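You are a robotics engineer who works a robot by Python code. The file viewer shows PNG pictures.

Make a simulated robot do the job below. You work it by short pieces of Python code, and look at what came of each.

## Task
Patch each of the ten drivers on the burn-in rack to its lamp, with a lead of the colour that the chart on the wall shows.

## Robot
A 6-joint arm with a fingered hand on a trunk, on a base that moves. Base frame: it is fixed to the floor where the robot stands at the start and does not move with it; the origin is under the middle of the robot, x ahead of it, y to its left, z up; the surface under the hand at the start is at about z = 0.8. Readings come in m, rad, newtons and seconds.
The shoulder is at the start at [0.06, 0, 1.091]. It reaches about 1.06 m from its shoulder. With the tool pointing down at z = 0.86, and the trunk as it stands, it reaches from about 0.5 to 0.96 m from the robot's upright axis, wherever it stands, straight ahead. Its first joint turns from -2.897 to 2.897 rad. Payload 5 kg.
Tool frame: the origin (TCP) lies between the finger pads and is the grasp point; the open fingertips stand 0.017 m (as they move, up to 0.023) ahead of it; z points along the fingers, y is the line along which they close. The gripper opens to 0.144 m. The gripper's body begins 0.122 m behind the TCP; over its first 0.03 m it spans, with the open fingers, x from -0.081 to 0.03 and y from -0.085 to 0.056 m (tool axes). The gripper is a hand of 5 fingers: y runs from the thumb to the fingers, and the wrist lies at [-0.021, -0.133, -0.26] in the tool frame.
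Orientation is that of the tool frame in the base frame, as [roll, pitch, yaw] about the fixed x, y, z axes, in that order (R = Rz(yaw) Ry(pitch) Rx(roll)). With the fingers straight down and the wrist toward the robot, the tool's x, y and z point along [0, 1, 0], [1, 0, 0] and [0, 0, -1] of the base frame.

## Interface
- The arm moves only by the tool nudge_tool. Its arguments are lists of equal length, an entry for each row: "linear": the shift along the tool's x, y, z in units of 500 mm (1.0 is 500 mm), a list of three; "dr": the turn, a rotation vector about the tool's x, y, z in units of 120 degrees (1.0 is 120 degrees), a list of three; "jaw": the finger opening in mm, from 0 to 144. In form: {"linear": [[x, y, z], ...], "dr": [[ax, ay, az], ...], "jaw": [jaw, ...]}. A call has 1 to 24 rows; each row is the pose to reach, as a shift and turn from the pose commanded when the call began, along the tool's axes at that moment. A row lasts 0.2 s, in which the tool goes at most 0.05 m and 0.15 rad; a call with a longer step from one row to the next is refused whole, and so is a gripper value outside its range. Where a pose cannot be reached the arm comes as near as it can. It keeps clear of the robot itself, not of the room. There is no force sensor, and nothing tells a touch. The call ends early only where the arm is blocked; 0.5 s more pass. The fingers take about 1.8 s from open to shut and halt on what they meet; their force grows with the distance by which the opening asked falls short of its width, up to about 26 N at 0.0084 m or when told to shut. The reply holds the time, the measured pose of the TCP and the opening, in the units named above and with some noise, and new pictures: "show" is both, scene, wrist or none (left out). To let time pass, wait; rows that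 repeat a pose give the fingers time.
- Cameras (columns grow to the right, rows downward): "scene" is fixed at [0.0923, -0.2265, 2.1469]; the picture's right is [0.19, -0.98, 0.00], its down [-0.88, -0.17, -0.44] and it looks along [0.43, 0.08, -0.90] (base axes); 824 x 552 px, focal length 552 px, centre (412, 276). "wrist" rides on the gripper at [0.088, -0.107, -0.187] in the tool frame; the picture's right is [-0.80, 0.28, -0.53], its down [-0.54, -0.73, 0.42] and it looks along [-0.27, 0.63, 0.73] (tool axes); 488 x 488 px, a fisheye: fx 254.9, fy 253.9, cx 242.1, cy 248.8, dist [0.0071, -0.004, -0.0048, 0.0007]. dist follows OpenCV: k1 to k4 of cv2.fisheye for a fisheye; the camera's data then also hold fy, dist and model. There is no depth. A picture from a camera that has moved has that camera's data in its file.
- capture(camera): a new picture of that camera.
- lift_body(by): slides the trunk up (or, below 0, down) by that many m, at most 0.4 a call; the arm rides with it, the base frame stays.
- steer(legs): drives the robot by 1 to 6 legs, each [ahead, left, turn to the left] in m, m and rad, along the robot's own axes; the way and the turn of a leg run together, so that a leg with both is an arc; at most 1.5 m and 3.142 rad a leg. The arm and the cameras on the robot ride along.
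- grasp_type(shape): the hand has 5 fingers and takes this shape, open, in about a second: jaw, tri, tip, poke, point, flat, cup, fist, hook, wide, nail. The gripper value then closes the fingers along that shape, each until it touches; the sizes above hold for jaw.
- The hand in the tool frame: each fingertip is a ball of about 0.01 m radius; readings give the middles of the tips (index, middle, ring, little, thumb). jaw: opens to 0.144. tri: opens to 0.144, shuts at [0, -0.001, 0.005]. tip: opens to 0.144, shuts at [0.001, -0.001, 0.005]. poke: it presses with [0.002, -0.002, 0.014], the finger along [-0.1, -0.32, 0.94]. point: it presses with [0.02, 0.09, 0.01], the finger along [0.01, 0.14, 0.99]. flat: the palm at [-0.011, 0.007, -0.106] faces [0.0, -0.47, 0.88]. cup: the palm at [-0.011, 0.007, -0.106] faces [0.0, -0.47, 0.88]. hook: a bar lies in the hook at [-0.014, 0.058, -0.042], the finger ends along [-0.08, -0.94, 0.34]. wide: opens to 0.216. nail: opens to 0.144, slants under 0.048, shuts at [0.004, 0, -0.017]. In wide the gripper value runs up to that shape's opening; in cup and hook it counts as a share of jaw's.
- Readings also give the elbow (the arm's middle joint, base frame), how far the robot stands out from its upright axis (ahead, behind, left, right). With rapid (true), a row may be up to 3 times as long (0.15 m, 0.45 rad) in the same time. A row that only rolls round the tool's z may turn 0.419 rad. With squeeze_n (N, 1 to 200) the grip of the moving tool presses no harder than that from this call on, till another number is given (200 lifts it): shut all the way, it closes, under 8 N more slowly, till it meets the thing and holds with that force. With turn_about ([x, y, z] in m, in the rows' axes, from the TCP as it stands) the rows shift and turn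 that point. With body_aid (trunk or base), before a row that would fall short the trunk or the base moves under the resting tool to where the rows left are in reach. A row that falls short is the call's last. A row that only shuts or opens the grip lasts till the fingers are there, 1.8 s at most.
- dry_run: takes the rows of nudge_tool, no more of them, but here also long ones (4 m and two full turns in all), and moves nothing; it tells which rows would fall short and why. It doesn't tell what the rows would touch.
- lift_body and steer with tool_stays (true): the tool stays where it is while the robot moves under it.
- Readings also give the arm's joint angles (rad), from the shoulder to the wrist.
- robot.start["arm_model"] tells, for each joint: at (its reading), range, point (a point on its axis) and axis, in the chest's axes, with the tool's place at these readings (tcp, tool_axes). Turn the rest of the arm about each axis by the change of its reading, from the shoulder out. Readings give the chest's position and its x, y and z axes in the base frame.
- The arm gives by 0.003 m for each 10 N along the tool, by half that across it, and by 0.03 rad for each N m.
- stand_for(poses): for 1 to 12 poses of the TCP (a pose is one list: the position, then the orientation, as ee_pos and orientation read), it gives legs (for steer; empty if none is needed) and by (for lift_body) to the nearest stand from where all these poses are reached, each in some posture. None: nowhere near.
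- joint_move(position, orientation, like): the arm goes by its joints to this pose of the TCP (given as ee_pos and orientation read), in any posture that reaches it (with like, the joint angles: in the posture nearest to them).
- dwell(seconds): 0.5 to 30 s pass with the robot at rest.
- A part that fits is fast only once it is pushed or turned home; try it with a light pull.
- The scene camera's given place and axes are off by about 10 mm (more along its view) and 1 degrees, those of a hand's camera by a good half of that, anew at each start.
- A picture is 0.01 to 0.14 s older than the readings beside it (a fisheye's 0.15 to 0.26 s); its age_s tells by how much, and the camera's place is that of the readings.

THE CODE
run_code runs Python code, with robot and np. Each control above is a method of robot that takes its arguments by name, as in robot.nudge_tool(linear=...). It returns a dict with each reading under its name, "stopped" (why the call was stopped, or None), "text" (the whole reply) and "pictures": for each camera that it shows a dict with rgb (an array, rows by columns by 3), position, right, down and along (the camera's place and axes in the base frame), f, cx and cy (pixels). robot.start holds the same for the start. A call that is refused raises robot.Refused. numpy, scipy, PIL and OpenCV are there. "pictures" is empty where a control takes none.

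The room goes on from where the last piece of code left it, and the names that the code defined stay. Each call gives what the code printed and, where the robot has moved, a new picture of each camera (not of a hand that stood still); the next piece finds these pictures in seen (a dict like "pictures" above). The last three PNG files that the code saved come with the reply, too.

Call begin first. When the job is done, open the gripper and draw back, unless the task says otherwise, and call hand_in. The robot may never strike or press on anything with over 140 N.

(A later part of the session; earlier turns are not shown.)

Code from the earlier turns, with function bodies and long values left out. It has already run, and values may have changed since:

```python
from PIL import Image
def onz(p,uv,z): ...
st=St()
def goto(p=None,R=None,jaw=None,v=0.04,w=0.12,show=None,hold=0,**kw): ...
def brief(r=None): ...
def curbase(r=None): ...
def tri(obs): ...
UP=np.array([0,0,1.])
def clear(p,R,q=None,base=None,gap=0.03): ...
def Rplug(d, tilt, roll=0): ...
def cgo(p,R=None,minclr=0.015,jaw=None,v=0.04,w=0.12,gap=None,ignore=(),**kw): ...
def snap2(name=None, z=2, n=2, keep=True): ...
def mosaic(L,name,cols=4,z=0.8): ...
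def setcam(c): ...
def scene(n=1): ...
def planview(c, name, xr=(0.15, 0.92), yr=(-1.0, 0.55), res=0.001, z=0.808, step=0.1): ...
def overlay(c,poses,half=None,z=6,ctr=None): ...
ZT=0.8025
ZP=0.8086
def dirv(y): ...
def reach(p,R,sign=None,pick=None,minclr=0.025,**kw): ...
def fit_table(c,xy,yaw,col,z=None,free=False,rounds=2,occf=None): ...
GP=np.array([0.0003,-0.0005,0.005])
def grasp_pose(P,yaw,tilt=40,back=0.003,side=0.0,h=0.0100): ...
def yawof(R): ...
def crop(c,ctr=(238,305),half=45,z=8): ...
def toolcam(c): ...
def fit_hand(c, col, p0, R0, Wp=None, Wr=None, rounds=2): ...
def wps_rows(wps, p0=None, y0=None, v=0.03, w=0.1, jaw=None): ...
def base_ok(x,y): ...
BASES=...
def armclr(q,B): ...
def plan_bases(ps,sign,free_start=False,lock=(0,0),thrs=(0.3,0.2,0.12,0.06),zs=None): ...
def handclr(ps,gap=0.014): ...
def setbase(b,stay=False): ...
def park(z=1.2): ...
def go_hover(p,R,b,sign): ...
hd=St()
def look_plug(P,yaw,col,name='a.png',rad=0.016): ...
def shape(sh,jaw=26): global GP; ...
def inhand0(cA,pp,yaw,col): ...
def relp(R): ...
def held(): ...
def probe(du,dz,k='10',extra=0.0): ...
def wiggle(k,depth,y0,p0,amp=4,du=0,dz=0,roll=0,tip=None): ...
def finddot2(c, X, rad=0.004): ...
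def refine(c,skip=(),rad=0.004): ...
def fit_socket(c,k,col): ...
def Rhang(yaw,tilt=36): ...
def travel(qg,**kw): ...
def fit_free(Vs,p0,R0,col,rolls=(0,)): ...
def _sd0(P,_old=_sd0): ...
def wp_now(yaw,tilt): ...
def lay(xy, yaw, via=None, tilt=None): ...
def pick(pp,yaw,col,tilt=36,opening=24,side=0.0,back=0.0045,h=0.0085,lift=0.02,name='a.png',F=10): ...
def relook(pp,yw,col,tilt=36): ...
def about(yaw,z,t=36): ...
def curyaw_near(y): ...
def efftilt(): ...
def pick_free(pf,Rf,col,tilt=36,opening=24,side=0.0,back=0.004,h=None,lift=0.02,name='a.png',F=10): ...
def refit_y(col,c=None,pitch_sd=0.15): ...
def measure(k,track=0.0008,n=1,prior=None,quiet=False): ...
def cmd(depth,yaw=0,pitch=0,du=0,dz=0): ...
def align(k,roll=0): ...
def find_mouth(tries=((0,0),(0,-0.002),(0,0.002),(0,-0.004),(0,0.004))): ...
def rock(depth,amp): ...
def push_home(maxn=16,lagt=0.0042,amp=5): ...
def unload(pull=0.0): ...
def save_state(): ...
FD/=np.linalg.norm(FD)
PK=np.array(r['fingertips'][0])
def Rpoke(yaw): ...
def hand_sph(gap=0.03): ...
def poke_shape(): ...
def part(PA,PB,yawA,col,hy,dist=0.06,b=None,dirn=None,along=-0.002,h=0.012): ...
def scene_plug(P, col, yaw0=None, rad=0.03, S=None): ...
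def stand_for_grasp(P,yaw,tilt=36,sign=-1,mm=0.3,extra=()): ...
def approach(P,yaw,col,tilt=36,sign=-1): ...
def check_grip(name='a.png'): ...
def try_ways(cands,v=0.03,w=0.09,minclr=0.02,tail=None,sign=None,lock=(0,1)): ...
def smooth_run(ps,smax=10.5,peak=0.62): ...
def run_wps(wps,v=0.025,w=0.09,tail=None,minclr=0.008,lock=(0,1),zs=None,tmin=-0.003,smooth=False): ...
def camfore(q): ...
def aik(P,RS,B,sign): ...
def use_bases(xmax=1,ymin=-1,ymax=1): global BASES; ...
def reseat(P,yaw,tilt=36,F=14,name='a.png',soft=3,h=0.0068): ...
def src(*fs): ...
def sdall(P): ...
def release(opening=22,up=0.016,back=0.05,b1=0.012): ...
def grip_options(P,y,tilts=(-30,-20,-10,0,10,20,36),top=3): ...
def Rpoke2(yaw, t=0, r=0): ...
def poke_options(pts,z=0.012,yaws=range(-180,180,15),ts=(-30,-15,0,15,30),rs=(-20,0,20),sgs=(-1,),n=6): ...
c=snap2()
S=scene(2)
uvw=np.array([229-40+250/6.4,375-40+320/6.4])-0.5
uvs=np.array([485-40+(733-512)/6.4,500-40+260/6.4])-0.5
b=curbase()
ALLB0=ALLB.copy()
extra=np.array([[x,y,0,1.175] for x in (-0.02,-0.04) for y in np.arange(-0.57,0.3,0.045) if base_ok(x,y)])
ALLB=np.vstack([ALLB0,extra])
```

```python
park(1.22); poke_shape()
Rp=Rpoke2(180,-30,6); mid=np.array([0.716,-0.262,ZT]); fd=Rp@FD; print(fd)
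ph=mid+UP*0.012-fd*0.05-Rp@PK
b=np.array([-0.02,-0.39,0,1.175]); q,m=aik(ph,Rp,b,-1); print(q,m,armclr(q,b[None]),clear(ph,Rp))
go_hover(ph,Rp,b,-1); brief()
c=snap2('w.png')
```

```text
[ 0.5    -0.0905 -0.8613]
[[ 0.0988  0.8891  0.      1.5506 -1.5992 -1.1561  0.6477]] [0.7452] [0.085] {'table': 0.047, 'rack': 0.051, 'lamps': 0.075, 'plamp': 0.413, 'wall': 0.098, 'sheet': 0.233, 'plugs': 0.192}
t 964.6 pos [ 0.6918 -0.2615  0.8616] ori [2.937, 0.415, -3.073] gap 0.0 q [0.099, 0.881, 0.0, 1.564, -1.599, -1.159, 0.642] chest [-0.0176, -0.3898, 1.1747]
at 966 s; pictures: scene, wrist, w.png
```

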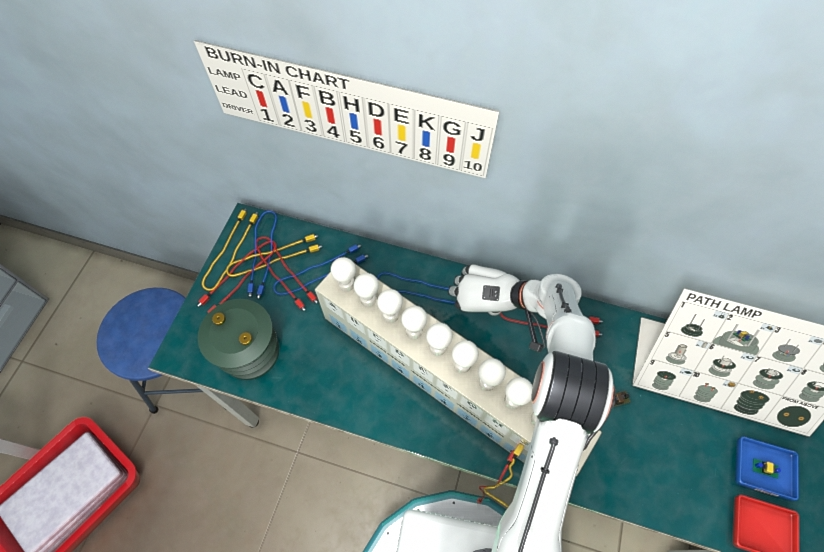

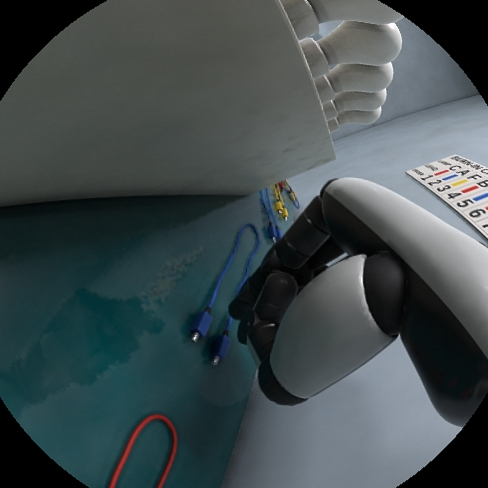

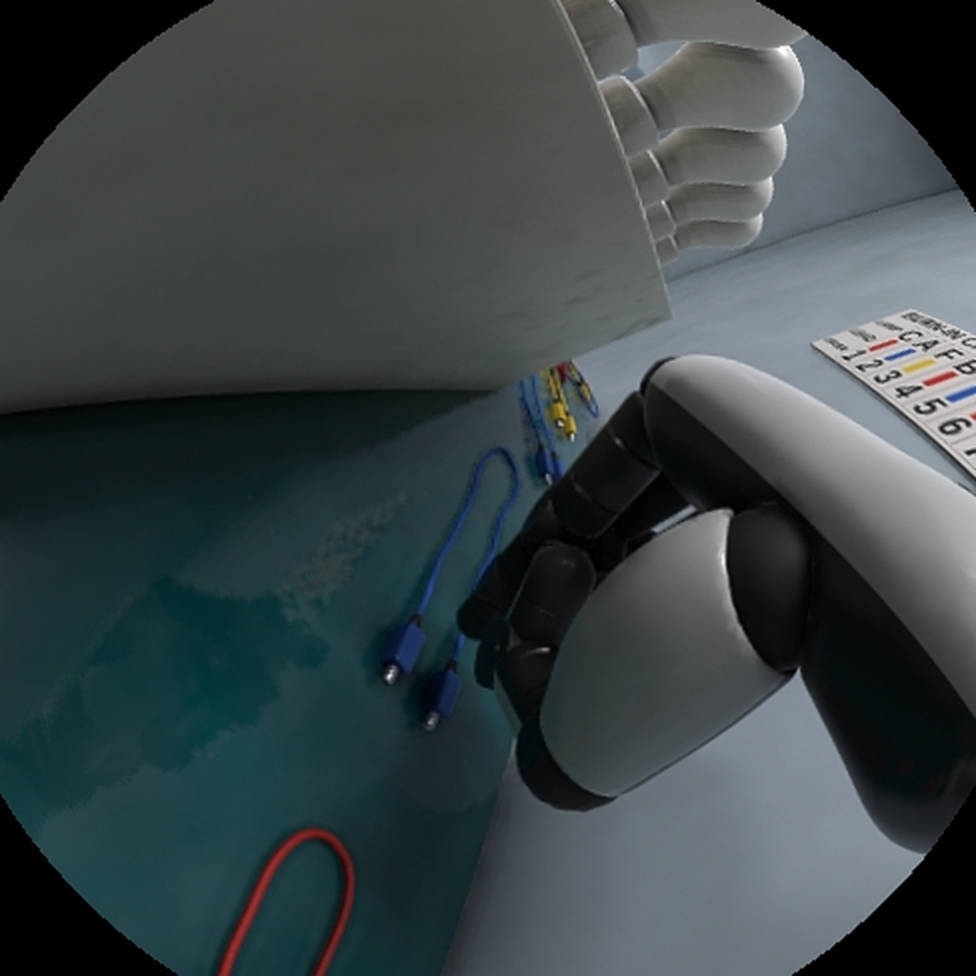

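```python
c=snap2(n=3)
def bright(im,g=2.2): return np.clip(255*(im/255.)**(1/1.4)*g/1.5,0,255).astype(np.uint8)
PA=onz(c,(201.5,324),ZP); PB=onz(c,(219.5,347),ZP); print(PA,PB)
A,RA,eA=fit_table(c,PA[:2],np.radians(-92),'b'); B,RB,eB=fit_table(c,PB[:2],np.radians(-92),'b')
print(A,np.degrees(yawof(RA)),eA,B,np.degrees(yawof(RB)),eB)
c2=dict(c); c2['rgb']=bright(c['rgb']); Image.fromarray(overlay(c2,[(A,RA),(B,RB)],half=50,z=8)).save('a.png')
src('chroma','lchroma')
```

```text
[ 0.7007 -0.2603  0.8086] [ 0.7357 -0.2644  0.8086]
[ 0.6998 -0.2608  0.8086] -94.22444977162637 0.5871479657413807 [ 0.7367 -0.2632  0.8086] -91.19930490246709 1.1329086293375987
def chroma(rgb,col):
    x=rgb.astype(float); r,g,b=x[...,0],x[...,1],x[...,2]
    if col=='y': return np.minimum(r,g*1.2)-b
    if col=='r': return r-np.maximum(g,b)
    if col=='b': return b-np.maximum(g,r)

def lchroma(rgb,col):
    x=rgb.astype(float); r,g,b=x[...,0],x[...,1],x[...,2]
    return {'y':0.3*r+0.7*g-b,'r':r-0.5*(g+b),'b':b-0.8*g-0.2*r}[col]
at 967 s; pictures: scene, wrist, a.png
```

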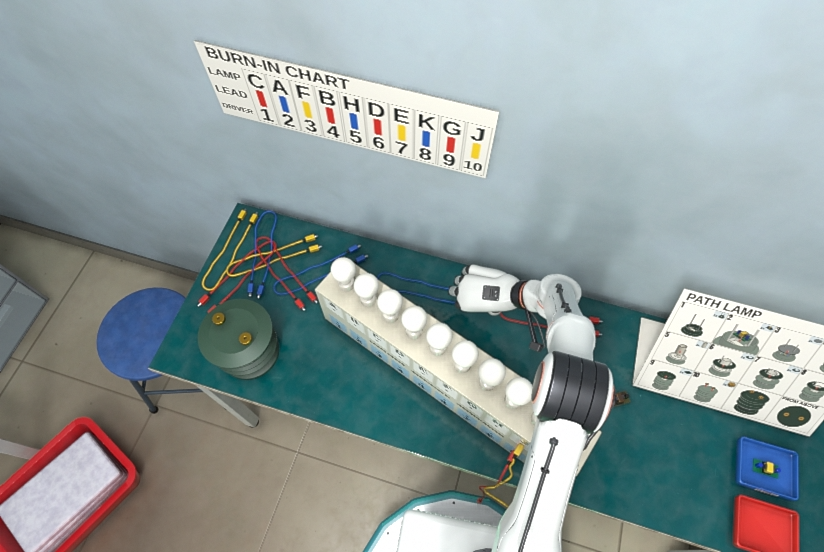

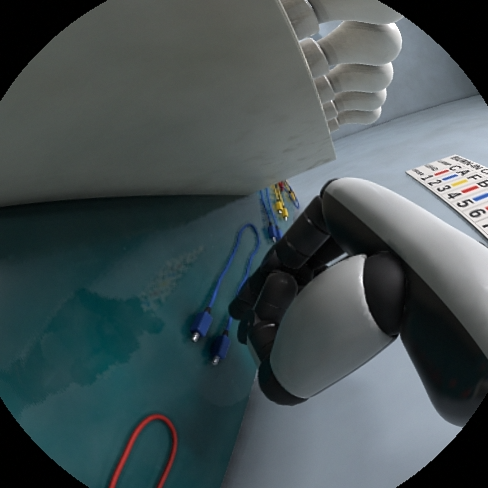

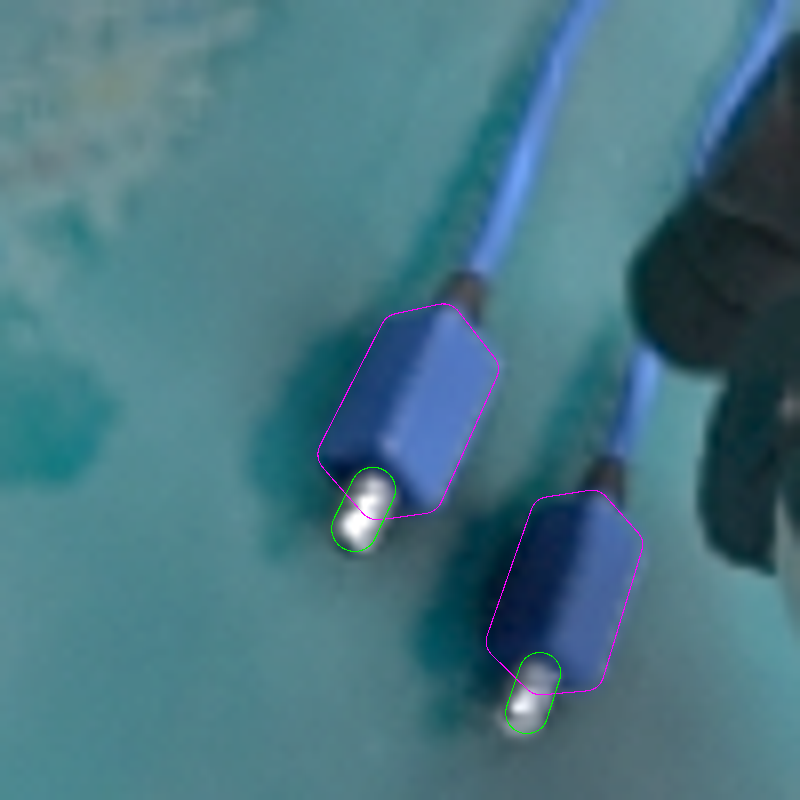

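```python
def push_path(pts,R=None,v=0.006,minclr=0.004,shots=True,IM=None):
    R=st.R if R is None else R; IM=[] if IM is None else IM
    for x in pts:
        cgo(np.array([x[0],x[1],ZT+x[2]])-R@PK,R,v=v,minclr=minclr,ignore=('table',)); goto(hold=1); print(np.round(x,3),'err',st.err)
        if shots: IM.append(bright(crop(snap2(n=1),(232,300),half=55,z=4),1.7))
    return IM
s_=np.array([0.999,-0.045,0]); g=(A+B)/2+s_*0.0005+np.array([0,0.001,0]); W=lambda d,z:(*(g+s_*d)[:2],z)
push_path([W(-0.006,0.032)],v=0.012,shots=False)
IM=push_path([W(0,0.012)],v=0.004); IM=push_path([W(0.02,0.012),W(0.043,0.012)],IM=IM)
IM=push_path([W(0.036,0.014),W(0.02,0.06)],v=0.008,IM=IM); mosaic(IM,'a.png',cols=5,z=0.7)
```

```text
[ 0.713 -0.261  0.032] err [-0.0015 -0.001  -0.0018]
[ 0.719 -0.261  0.012] err [-0.0018 -0.0002 -0.0016]
[ 0.739 -0.262  0.012] err [-0.0003 -0.0012 -0.0014]
[ 0.762 -0.263  0.012] err [ 0.0001 -0.0018 -0.0023]
[ 0.755 -0.263  0.014] err [ 0.0001 -0.0002 -0.0026]
[ 0.739 -0.262  0.06 ] err [-0.0006 -0.0016 -0.0024]
at 980 s; pictures: scene, wrist, a.png
```

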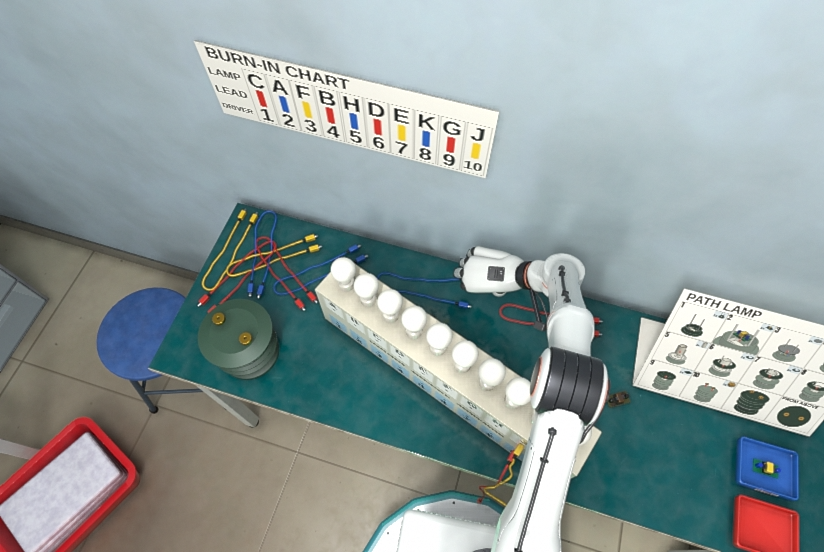

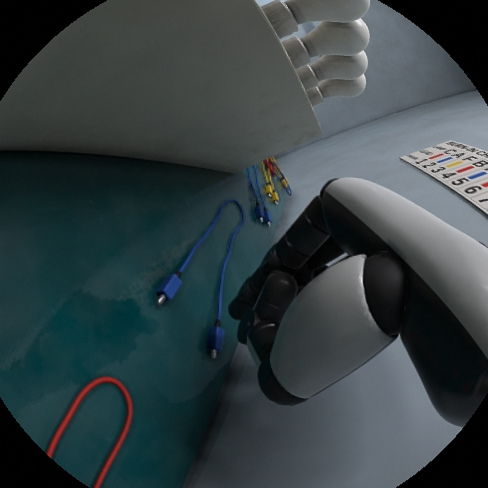

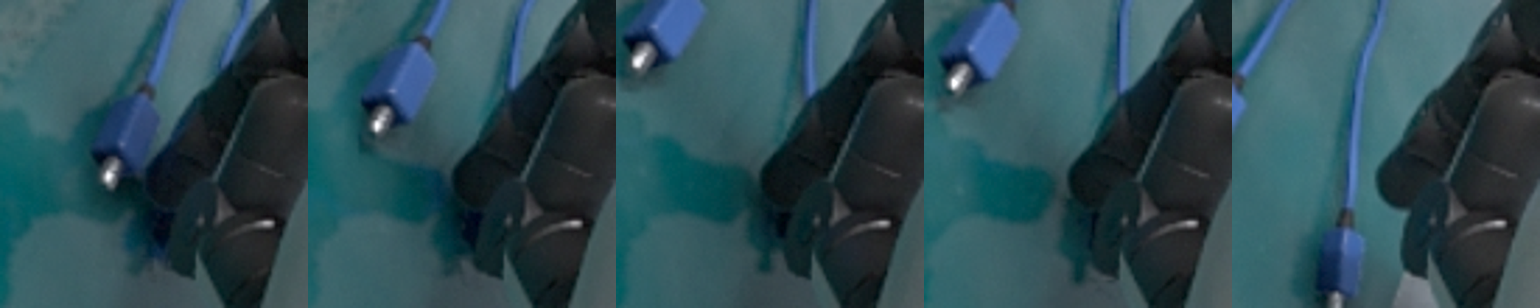

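```python
c=snap2(n=2)
A,RA,eA=fit_table(c,A[:2],np.radians(-94),'b'); PB=onz(c,(216.5,338),ZP); B,RB,eB=fit_table(c,PB[:2],np.radians(-80),'b')
print(A,np.degrees(yawof(RA)),eA,B,np.degrees(yawof(RB)),eB)
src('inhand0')
b=curbase()
for hy in (90,96,102):
    p,R=grasp_pose(A,np.radians(hy),36,back=-0.003,h=0.0085); q,m=aik(p,R,b,-1); st.shape='nail'; print(hy,clear(p,R,q[0],b,gap=0.024),m,armclr(q,b[None]),q); st.shape='poke'
```

```text
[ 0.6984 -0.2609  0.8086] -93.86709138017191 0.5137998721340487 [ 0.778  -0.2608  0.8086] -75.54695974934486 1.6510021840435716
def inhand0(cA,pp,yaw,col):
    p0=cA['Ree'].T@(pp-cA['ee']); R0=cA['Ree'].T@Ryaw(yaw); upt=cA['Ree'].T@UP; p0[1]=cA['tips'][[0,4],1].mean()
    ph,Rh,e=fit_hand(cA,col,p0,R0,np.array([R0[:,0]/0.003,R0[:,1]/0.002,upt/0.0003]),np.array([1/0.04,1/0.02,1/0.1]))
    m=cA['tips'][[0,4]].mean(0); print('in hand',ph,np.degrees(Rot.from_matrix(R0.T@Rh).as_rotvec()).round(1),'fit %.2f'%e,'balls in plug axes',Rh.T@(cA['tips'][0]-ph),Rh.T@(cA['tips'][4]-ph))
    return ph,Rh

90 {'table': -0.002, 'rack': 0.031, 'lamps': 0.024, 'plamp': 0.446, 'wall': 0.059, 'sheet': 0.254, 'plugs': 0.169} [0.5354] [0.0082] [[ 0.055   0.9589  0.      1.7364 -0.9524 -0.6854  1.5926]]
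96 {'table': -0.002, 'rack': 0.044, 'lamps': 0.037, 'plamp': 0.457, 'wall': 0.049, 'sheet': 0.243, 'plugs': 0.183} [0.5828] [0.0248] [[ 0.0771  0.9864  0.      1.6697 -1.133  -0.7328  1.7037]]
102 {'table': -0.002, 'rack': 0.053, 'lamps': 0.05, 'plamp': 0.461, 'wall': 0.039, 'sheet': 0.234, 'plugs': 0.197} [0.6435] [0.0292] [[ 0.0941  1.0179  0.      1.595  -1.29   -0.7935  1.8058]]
at 981 s; pictures: scene, wrist
```

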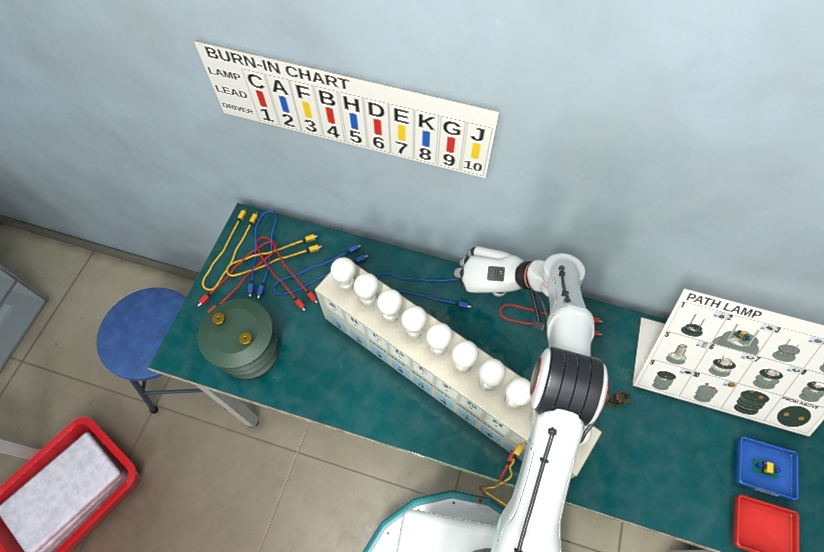

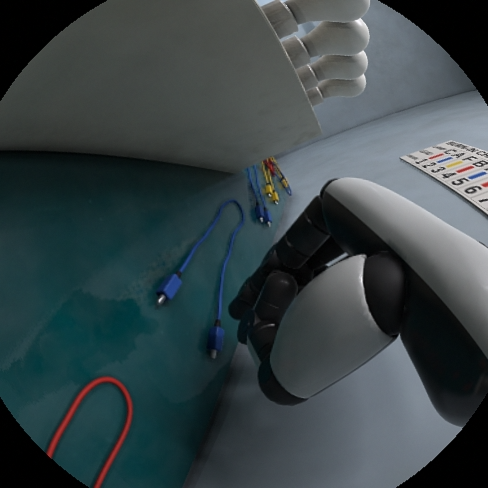

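```python
cgo(st.p+np.array([-0.05,-0.03,0.10]),v=0.02); shape('nail',26)
HY=np.radians(98); p,R=grasp_pose(A,HY,36,back=-0.003,h=0.0085); ph=p+UP*0.035-dirv(HY)*0.03
q,m=aik(ph,R,curbase(),-1); print(m,clear(ph,R,q[0],curbase(),gap=0.026))
reach(ph,R,-1); pp,yw,e=look_plug(A,yawof(RA),'b'); brief()
```

```text
[0.624] {'table': 0.033, 'rack': 0.076, 'lamps': 0.066, 'plamp': 0.487, 'wall': 0.038, 'sheet': 0.21, 'plugs': 0.208}
plug [ 0.698  -0.2601  0.8086] yaw -93.9 fit 0.49 moved [-0.0004  0.0008]
t 992.5 pos [ 0.7009 -0.2804  0.8291] ori [-3.14, -0.624, 1.709] gap 0.0248 q [0.138, 0.925, 0.0, 1.662, -1.302, -0.775, 1.84] chest [-0.0176, -0.39, 1.1748]
at 993 s; pictures: scene, wrist, a.png
```

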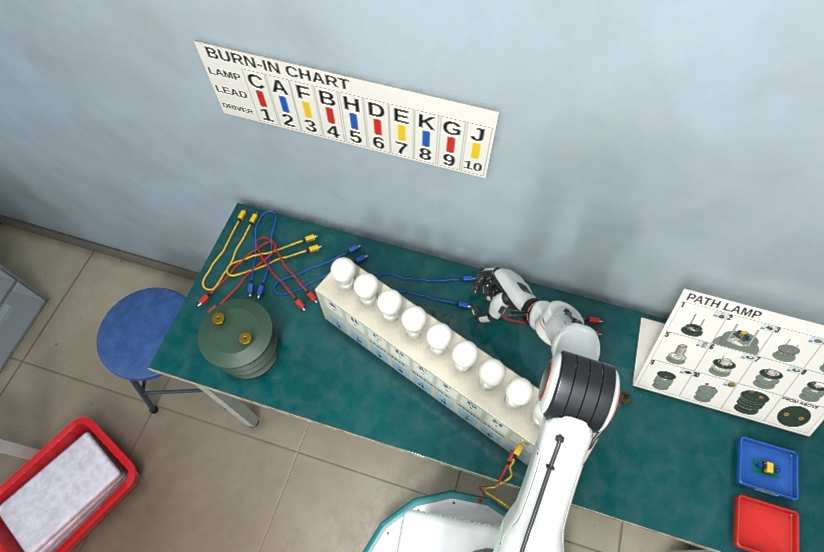

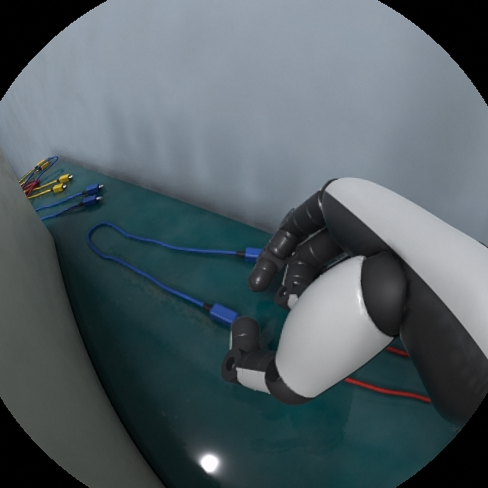

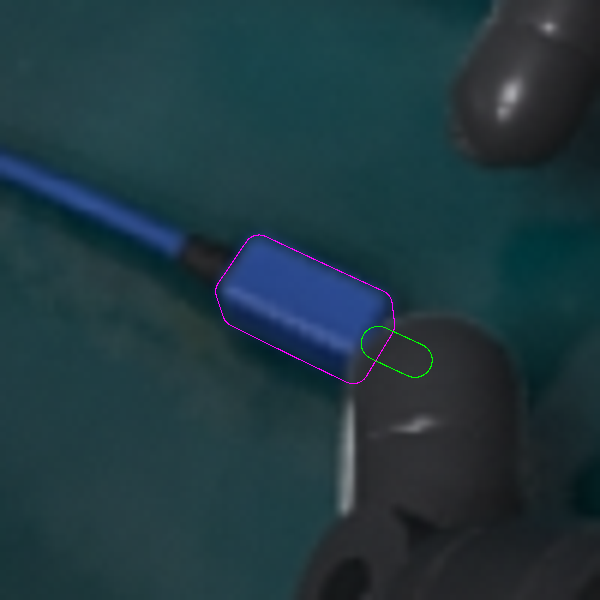

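```python
def pick_any(pp,yaw,col,hy,tilt=36,opening=24,along=-0.003,h=0.008,lift=0.02,name='a.png',F=12):
    p,R=grasp_pose(np.array(pp)+dirv(yaw)*along,np.radians(hy),tilt,0,0,h); hd.col=col; hd.tilt=tilt; hd.pg=p.copy(); hd.hy=hy
    cl=clear(p,R,gap=opening/1000); assert min(v for k,v in cl.items() if k!='table')>0.003,cl
    cgo(p+UP*0.022,R,jaw=opening,v=0.02,minclr=0.003,ignore=('table',)); goto(p+UP*0.005,v=0.008); goto(p,v=0.003,hold=1); e0=st.err.copy()
    if e0[2]>0.0015:
        goto(p-UP*min(0.002,e0[2]-0.0005),v=0.002,hold=1); e1=np.array(st.last['ee_pos'])-p; print('pressed on: height error',e0[2].round(4),'->',e1[2].round(4))
    r=goto(jaw=0,hold=1,squeeze_n=5); cA=snap2(n=1); e=cA['raw'][0]-st.p
    if e[2]>0.0015: cA['ee']=cA['raw'][0]-e/np.linalg.norm(e)*0.0005; setcam(cA)
    ph,Rh=inhand0(cA,pp,yaw,col)
    goto(p+UP*0.006,v=0.003); goto(p+UP*lift,v=0.008); goto(jaw=0,hold=3,squeeze_n=F); c=snap2(); held()
    hd.p,hd.R,e2=fit_hand(c,col,ph,Rh,np.eye(3)/0.0006,np.array([1/0.05,1/0.02,1/0.1]))
    print('zerr %.4f'%e0[2],'gap',cA['gap'],c['gap'],'lifted',hd.p,'fit %.2f'%e2)
    hd.ims=hd.ims[:1]+[overlay(toolcam(cA),[(ph,Rh)],half=30,z=10),overlay(toolcam(c),[(hd.p,hd.R)],half=30,z=10)]
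    if name: mosaic(hd.ims,name,cols=3,z=0.6)
pick_any(pp,yw,'b',97,34)
```

```text
in hand [-0.0001 -0.0044 -0.0175] [-8.5  0.5  6.8] fit 0.81 balls in plug axes [-0.0068  0.0163  0.0046] [-0.002  -0.0144  0.0015]
zerr 0.0010 gap 0.0104 0.0076 lifted [ 0.0005 -0.0048 -0.0177] fit 0.73
at 1001 s; pictures: scene, wrist, a.png
```

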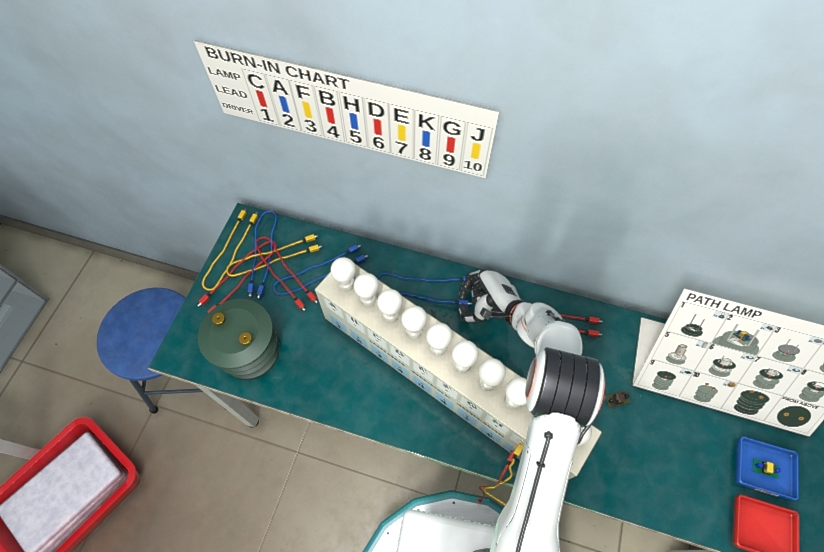

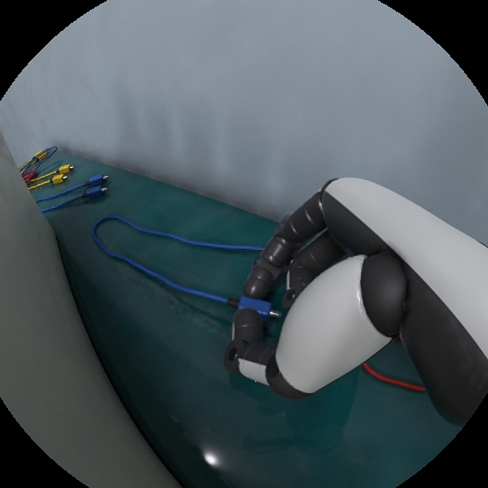

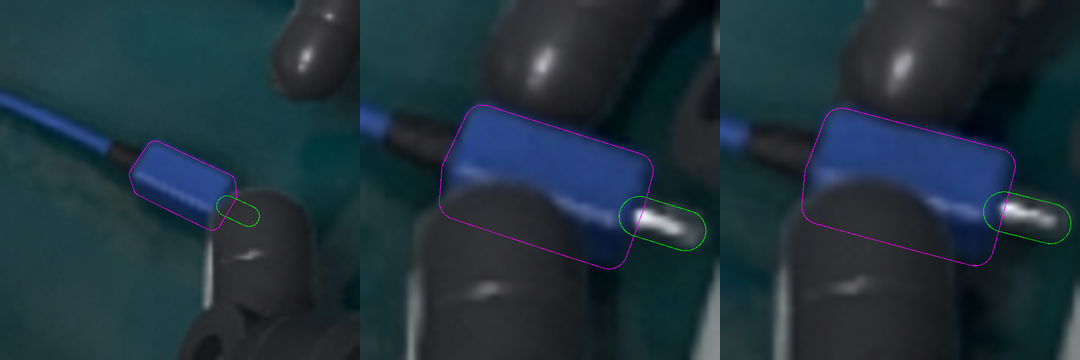

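```python
cgo(st.p+np.array([0,0.01,0.10]),v=0.015,ignore=('table',)); held()
V=lambda *a:np.array(a,float)
def carry_cands():
    C=[]
    for t1 in (-10,5,20):
        for y1 in (110,140,170):
            C.append([wp_now(97,34),(V(0.71,-0.22,1.12),(97+y1)/2,(34+t1)/2),(V(0.725,-0.19,1.34),y1,t1),(V(0.755,0.03,1.34),y1,t1),(V(0.70,0.13,1.34),y1,t1),(V(0.58,0.165,1.34),(y1+150)/2,t1),(V(0.515,0.08,1.34),150,0)])
    return C
w=try_ways(carry_cands(),v=0.025); print(w)
ps=wps_rows([tuple(x)+(0,)*(4-len(x)) for x in w],v=0.025,w=0.09); print(plan_bases(ps,-1,lock=(0,1)),len(ps))
```

```text
2 clearance {'table': 0.139, 'rack': 0.08, 'lamps': 0.086, 'plamp': 0.378, 'wall': 0.014, 'sheet': 0.267, 'plugs': 0.263}
3 clearance {'table': 0.145, 'rack': 0.078, 'lamps': 0.087, 'plamp': 0.38, 'wall': 0.019, 'sheet': 0.272, 'plugs': 0.261}
4 clearance {'table': 0.145, 'rack': 0.08, 'lamps': 0.089, 'plamp': 0.38, 'wall': 0.005, 'sheet': 0.269, 'plugs': 0.265}
5 clearance {'table': 0.143, 'rack': 0.081, 'lamps': 0.089, 'plamp': 0.38, 'wall': 0.002, 'sheet': 0.266, 'plugs': 0.266}
6 clearance {'table': 0.145, 'rack': 0.078, 'lamps': 0.088, 'plamp': 0.38, 'wall': 0.008, 'sheet': 0.268, 'plugs': 0.26}
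7 clearance {'table': 0.145, 'rack': 0.08, 'lamps': 0.09, 'plamp': 0.38, 'wall': -0.017, 'sheet': 0.266, 'plugs': 0.264}
8 clearance {'table': 0.145, 'rack': 0.082, 'lamps': 0.092, 'plamp': 0.38, 'wall': -0.057, 'sheet': 0.264, 'plugs': 0.268}
[(2.62, 1), (5.34, 0)]
[(array([ 0.6979, -0.2403,  0.9146]), 97, 34, 0), (array([ 0.71, -0.22,  1.12]), 118.5, 12.0), (array([ 0.725, -0.19 ,  1.34 ]), 140, -10), (array([0.755, 0.03 , 1.34 ]), 140, -10), (array([0.7 , 0.13, 1.34]), 140, -10), (array([0.58 , 0.165, 1.34 ]), 145.0, -10), (array([0.515, 0.08 , 1.34 ]), 150, 0)]
(2.62, 0.12, array([-0.0183, -0.3899, -0.003 ,  1.1757]), [(0, array([-0.02 , -0.12 ,  0.   ,  1.175]))]) 42
at 1003 s; pictures: scene, wrist
```

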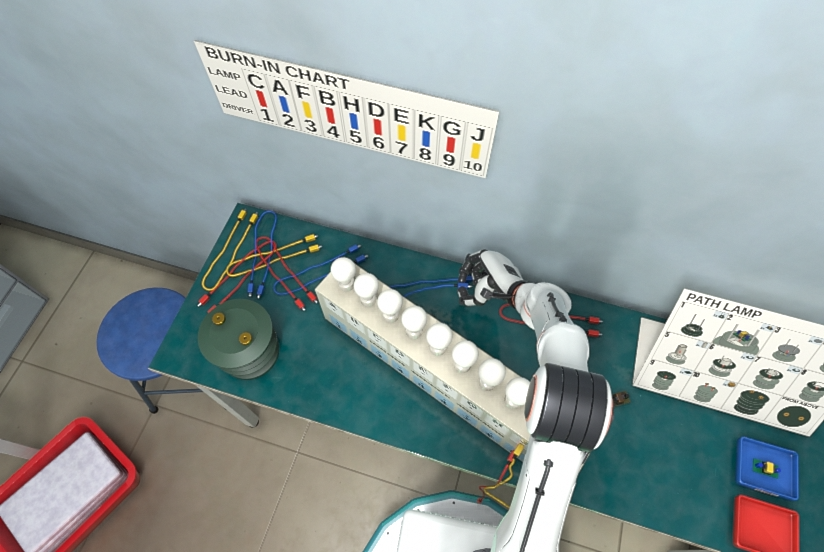

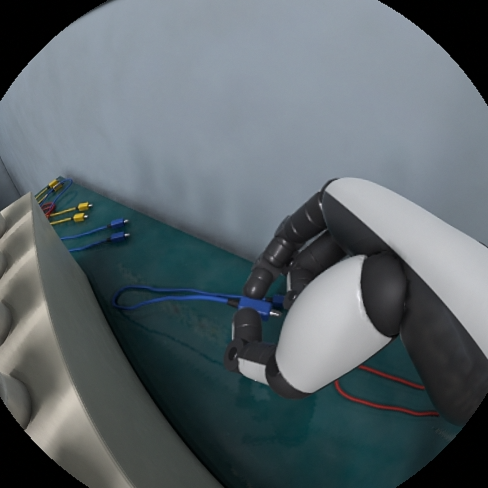

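```python
def show_plan(w,lock=(0,1),v=0.025,tail=None):
    ps=wps_rows([tuple(x)+(0,)*(4-len(x)) for x in w],v=v,w=0.09); ext=[(t,ps[-1][1],0) for t in (tail or [])]
    pl=plan_bases(ps+ext,-1,lock=(lock[0],lock[1]+len(ext))); print(len(ps),pl and (pl[:2],[(k,ps[k][0].round(2).tolist(),b.round(2).tolist()) for k,b in pl[3]]),{k:x for k,x in handclr(ps).items() if x<0.06}); return pl
for y1,t1,t2 in ((135,-10,-10),(135,-20,-15),(125,-15,-15),(145,-20,-20)):
    w=[wp_now(97,34),(V(0.70,-0.22,1.12),118,12),(V(0.715,-0.19,1.34),y1,t1),(V(0.745,0.03,1.34),y1,t1),(V(0.70,0.125,1.34),y1,t1),(V(0.58,0.16,1.34),(y1+150)/2,t2),(V(0.515,0.08,1.34),150,t2)]
    show_plan(w,lock=(9,1))
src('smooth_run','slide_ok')
```

```text
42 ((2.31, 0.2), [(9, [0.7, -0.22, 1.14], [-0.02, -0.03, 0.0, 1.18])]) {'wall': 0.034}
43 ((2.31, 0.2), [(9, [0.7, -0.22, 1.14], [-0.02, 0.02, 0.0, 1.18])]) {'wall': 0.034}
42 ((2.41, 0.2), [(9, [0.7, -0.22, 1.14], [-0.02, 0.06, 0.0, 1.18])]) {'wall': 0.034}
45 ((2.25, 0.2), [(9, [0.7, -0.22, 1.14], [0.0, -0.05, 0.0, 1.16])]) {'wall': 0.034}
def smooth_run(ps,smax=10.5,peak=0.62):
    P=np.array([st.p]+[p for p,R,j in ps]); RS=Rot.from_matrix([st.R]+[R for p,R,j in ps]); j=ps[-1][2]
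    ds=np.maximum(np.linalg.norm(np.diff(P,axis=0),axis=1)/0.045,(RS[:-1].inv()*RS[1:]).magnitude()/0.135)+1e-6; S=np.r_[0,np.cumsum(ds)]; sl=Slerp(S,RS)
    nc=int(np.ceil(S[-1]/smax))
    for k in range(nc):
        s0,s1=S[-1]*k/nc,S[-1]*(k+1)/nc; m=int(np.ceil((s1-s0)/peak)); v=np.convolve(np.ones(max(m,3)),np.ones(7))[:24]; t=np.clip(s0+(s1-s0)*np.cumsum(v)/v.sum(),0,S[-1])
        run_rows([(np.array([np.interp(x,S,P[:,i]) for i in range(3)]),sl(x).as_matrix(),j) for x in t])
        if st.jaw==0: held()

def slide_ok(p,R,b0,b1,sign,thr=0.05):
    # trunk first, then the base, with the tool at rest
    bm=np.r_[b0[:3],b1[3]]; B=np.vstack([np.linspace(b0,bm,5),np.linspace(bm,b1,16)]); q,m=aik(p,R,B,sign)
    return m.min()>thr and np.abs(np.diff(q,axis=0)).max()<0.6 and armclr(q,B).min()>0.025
at 1003 s; pictures: none, as the robot has not moved
```

```python
run_wps([wp_now(97,34),(V(0.70,-0.22,1.14),118,10)],lock=(99,0),v=0.02)
setbase(V(-0.02,0.0,0,1.175),True); held()
run_wps([wp_now(118,10),(V(0.715,-0.20,1.27),135,-15)],lock=(99,0),v=0.015)
c=snap2('w.png')
```

```text
plan ((0.04, 0.3), []) 12 {'wall': 0.036}
  tool moved by [ 0.0014  0.     -0.0019] base [-0.02    0.0001 -0.0008  1.1743]
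plan ((0.03, 0.3), []) 9 {'wall': 0.035}
at 1019 s; pictures: scene, wrist, w.png
```

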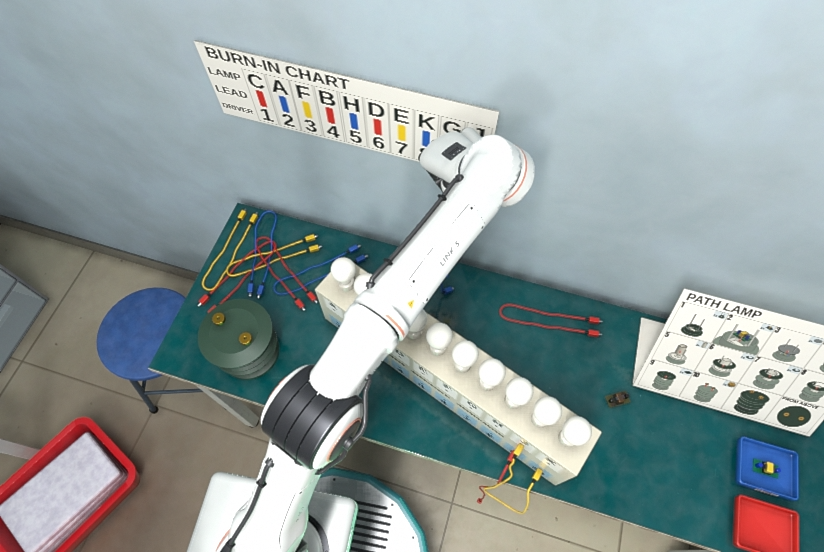

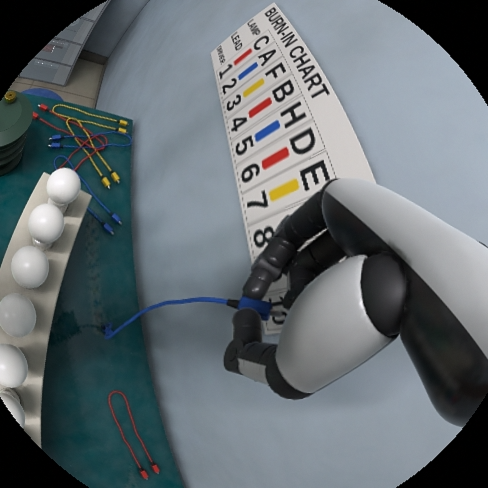

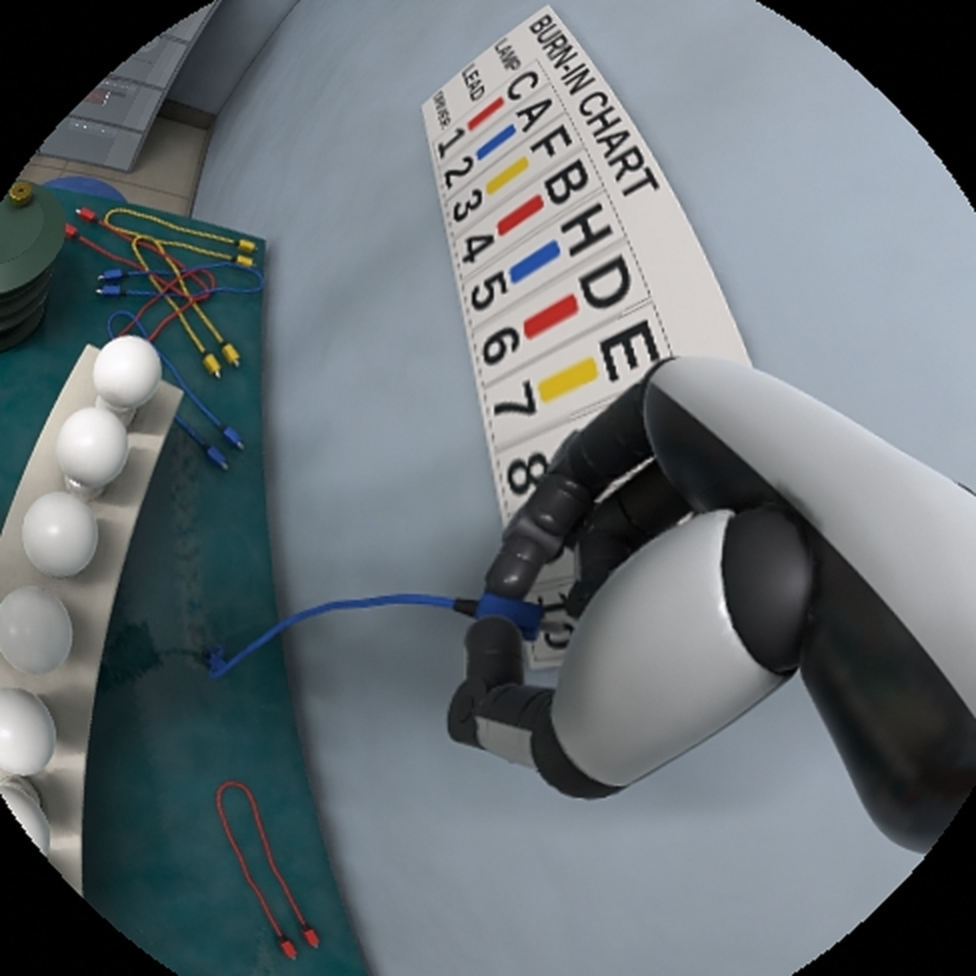

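```python
goto(V(0.72,-0.20,1.30),v=0.004,hold=3); goto(V(0.72,-0.20,1.335),v=0.005,hold=1)
IM=[]
run_wps([wp_now(135,-15),(V(0.745,0.02,1.335),135,-15)],lock=(99,0),smooth=True); IM.append(snap2(n=1)['rgb'])
run_wps([wp_now(135,-15),(V(0.745,0.09,1.335),135,-15),(V(0.70,0.13,1.335),138,-15)],lock=(99,0),smooth=True); IM.append(snap2(n=1)['rgb'])
mosaic(IM,'a.png',cols=2,z=1.6); print(held())
```

```text
plan ((0.03, 0.3), []) 9 {'wall': 0.044}
plan ((0.04, 0.3), []) 6 {'wall': 0.046}
0.028850823211825343
at 1032 s; pictures: scene, wrist, a.png
```

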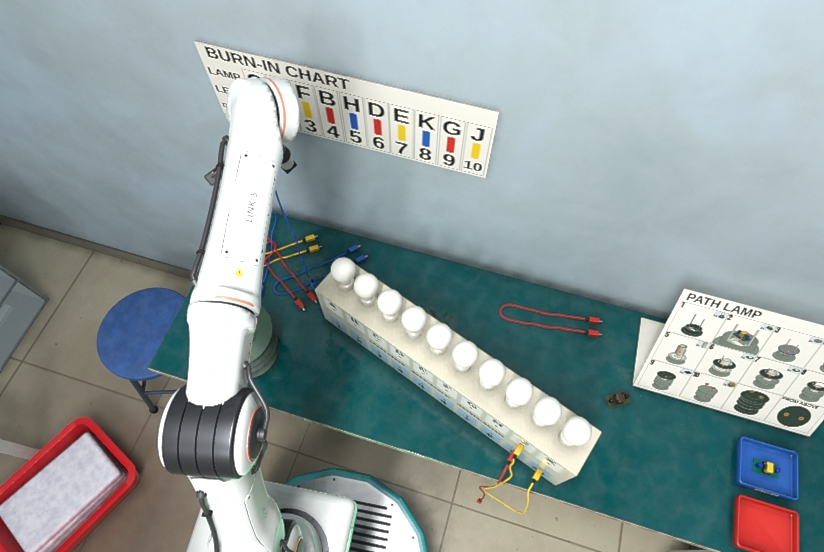

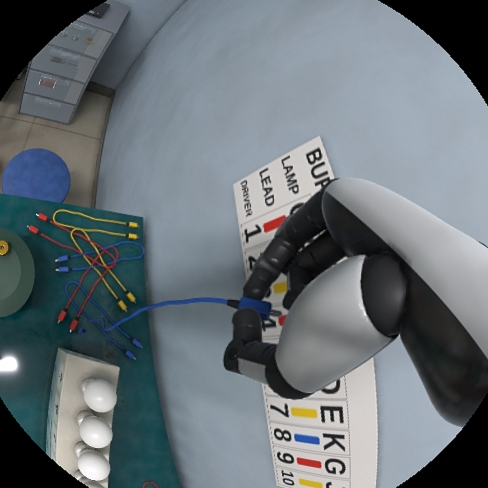

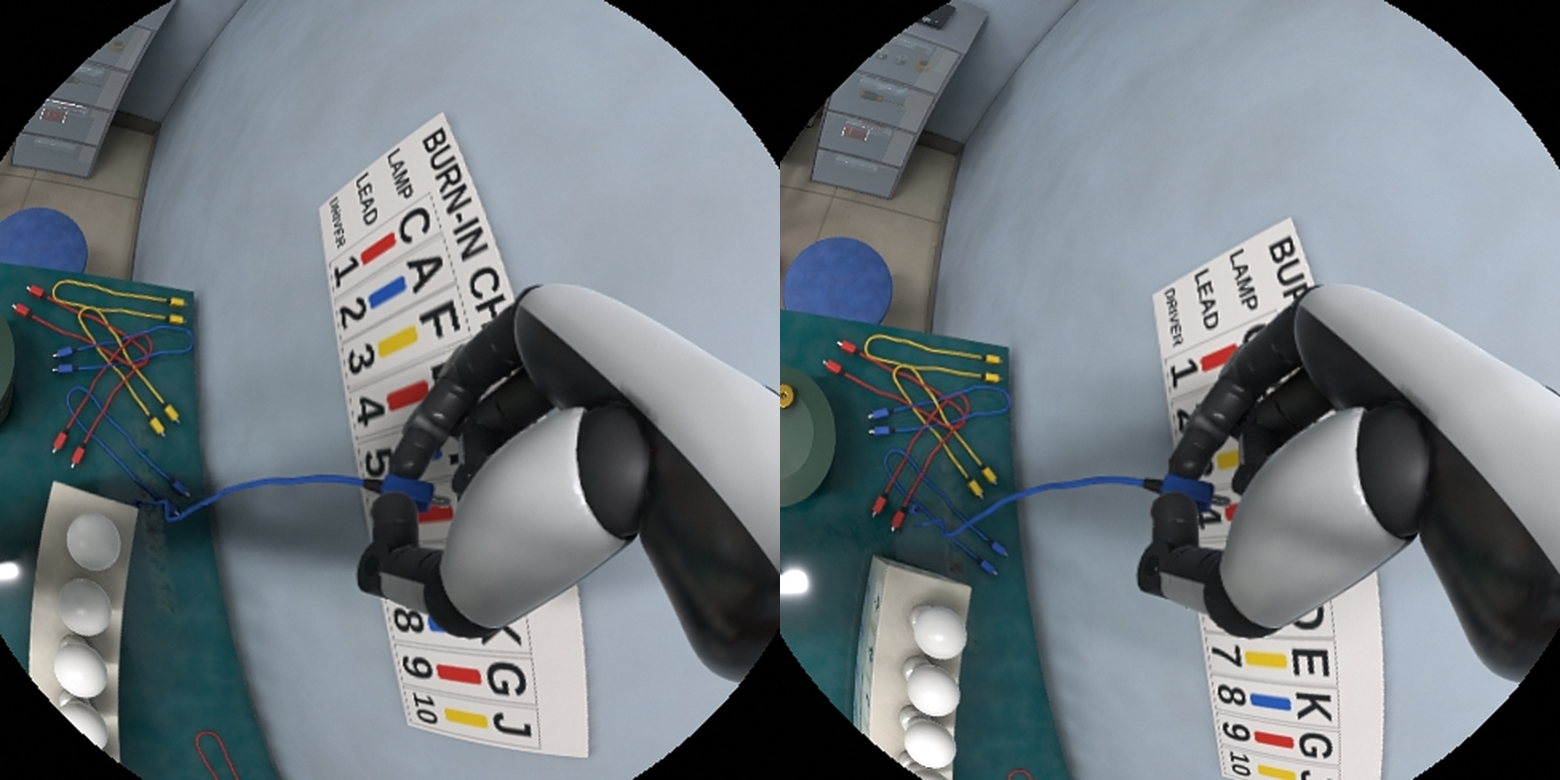

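```python
IM=[]
run_wps([wp_now(138,-15),(V(0.63,0.14,1.335),142,-15),(V(0.57,0.125,1.335),146,-15),(V(0.515,0.055,1.335),150,-15)],lock=(0,1),smooth=True); IM.append(snap2(n=1)['rgb'])
goto(V(0.515,0.055,1.28),v=0.006,hold=3); IM.append(snap2(n=1)['rgb'])
mosaic(IM,'a.png',cols=2,z=1.6); print(held())
```

```text
plan ((0.03, 0.3), []) 10 {}
0.030106809860893598
at 1045 s; pictures: scene, wrist, a.png
```

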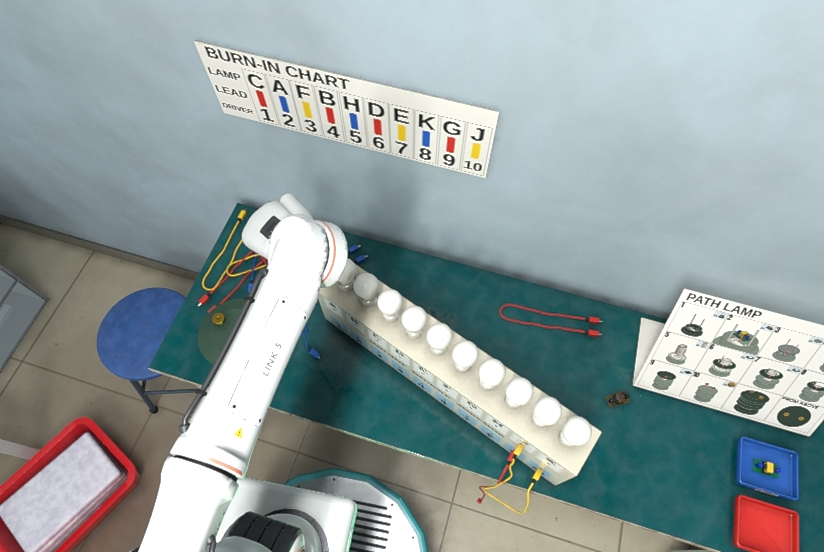

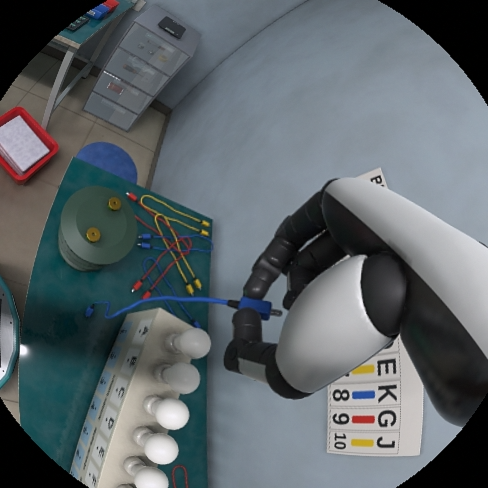

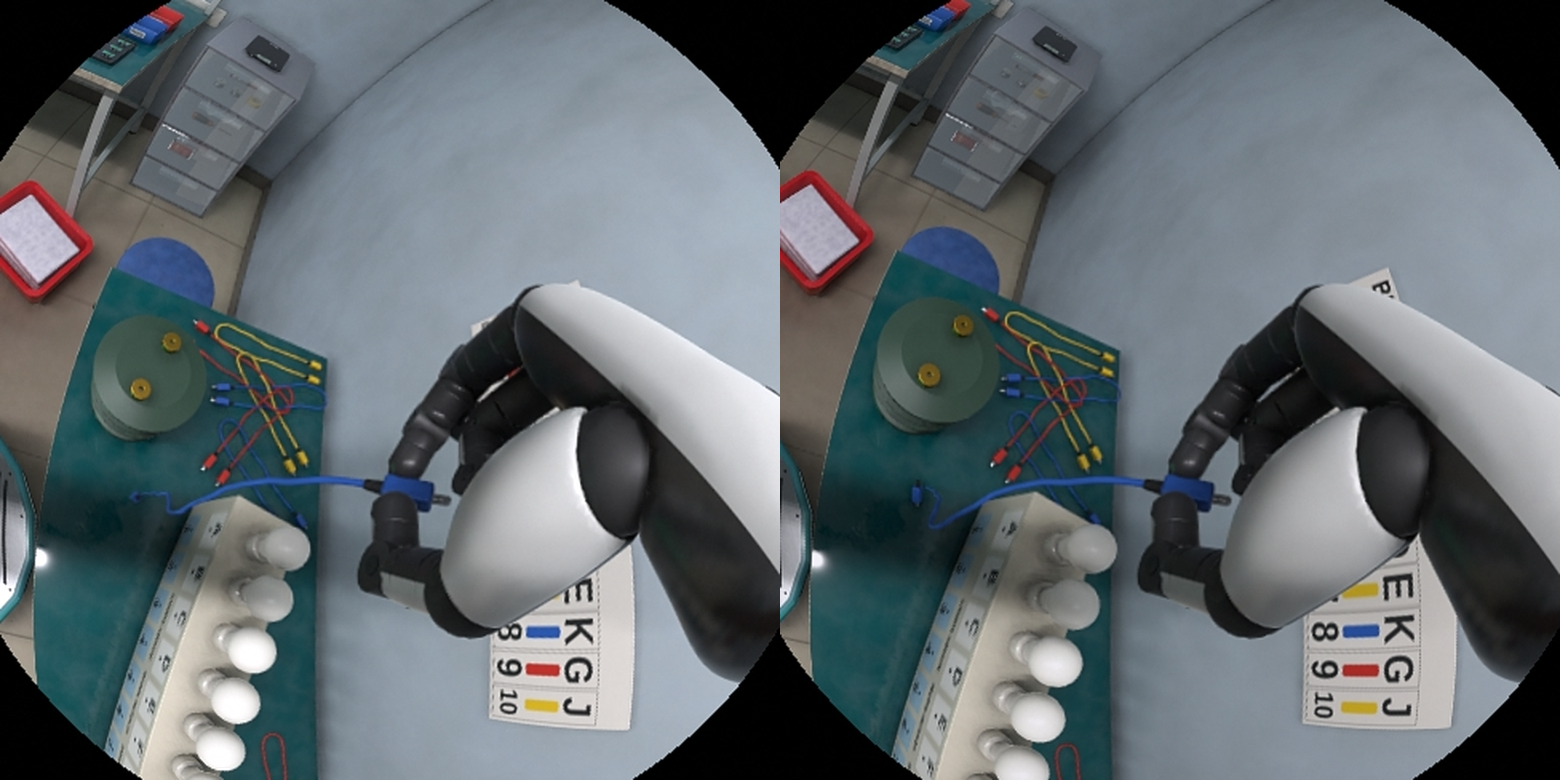

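```python
w=[wp_now(150,-15),(V(0.43,0.09,1.21),150,-15),(V(0.40,0.04,1.13),150,-15),(V(0.39,-0.05,1.02),152,-18),(V(0.385,-0.09,0.93),154,-20)]
Rf=Rplug(dirv(np.radians(154)),-20); pf=V(0.415,-0.10,ZT+0.0085)-Rf@GP; print(clear(pf,Rf,gap=0.024))
pl=show_plan(w+[(pf+UP*0.015,154,-20)],tail=[pf]); 
```

```text
{'table': 0.003, 'rack': 0.021, 'lamps': 0.049, 'plamp': 0.204, 'wall': 0.363, 'sheet': 0.535, 'plugs': 0.183}
25 ((1.26, 0.3), [(0, [0.5, 0.06, 1.27], [-0.15, 0.1, 0.0, 1.16])]) {'table': 0.018, 'rack': 0.021, 'lamps': 0.047}
at 1045 s; pictures: none, as the robot has not moved
```

```python
setbase(V(-0.15,0.1,0,1.16),True); w[0]=wp_now(150,-15)
run_wps(w,v=0.012); c=snap2('w.png'); S=scene(1); planview(S,'s.png',xr=(0.2,0.75),yr=(-0.45,0.35),res=0.0008)
```

```text
tool moved by [-0.0014  0.0015 -0.0005] base [-0.1491  0.1012 -0.0008  1.1606]
plan ((0.03, 0.3), []) 40 {}
at 1067 s; pictures: scene, wrist, w.png, s.png
```

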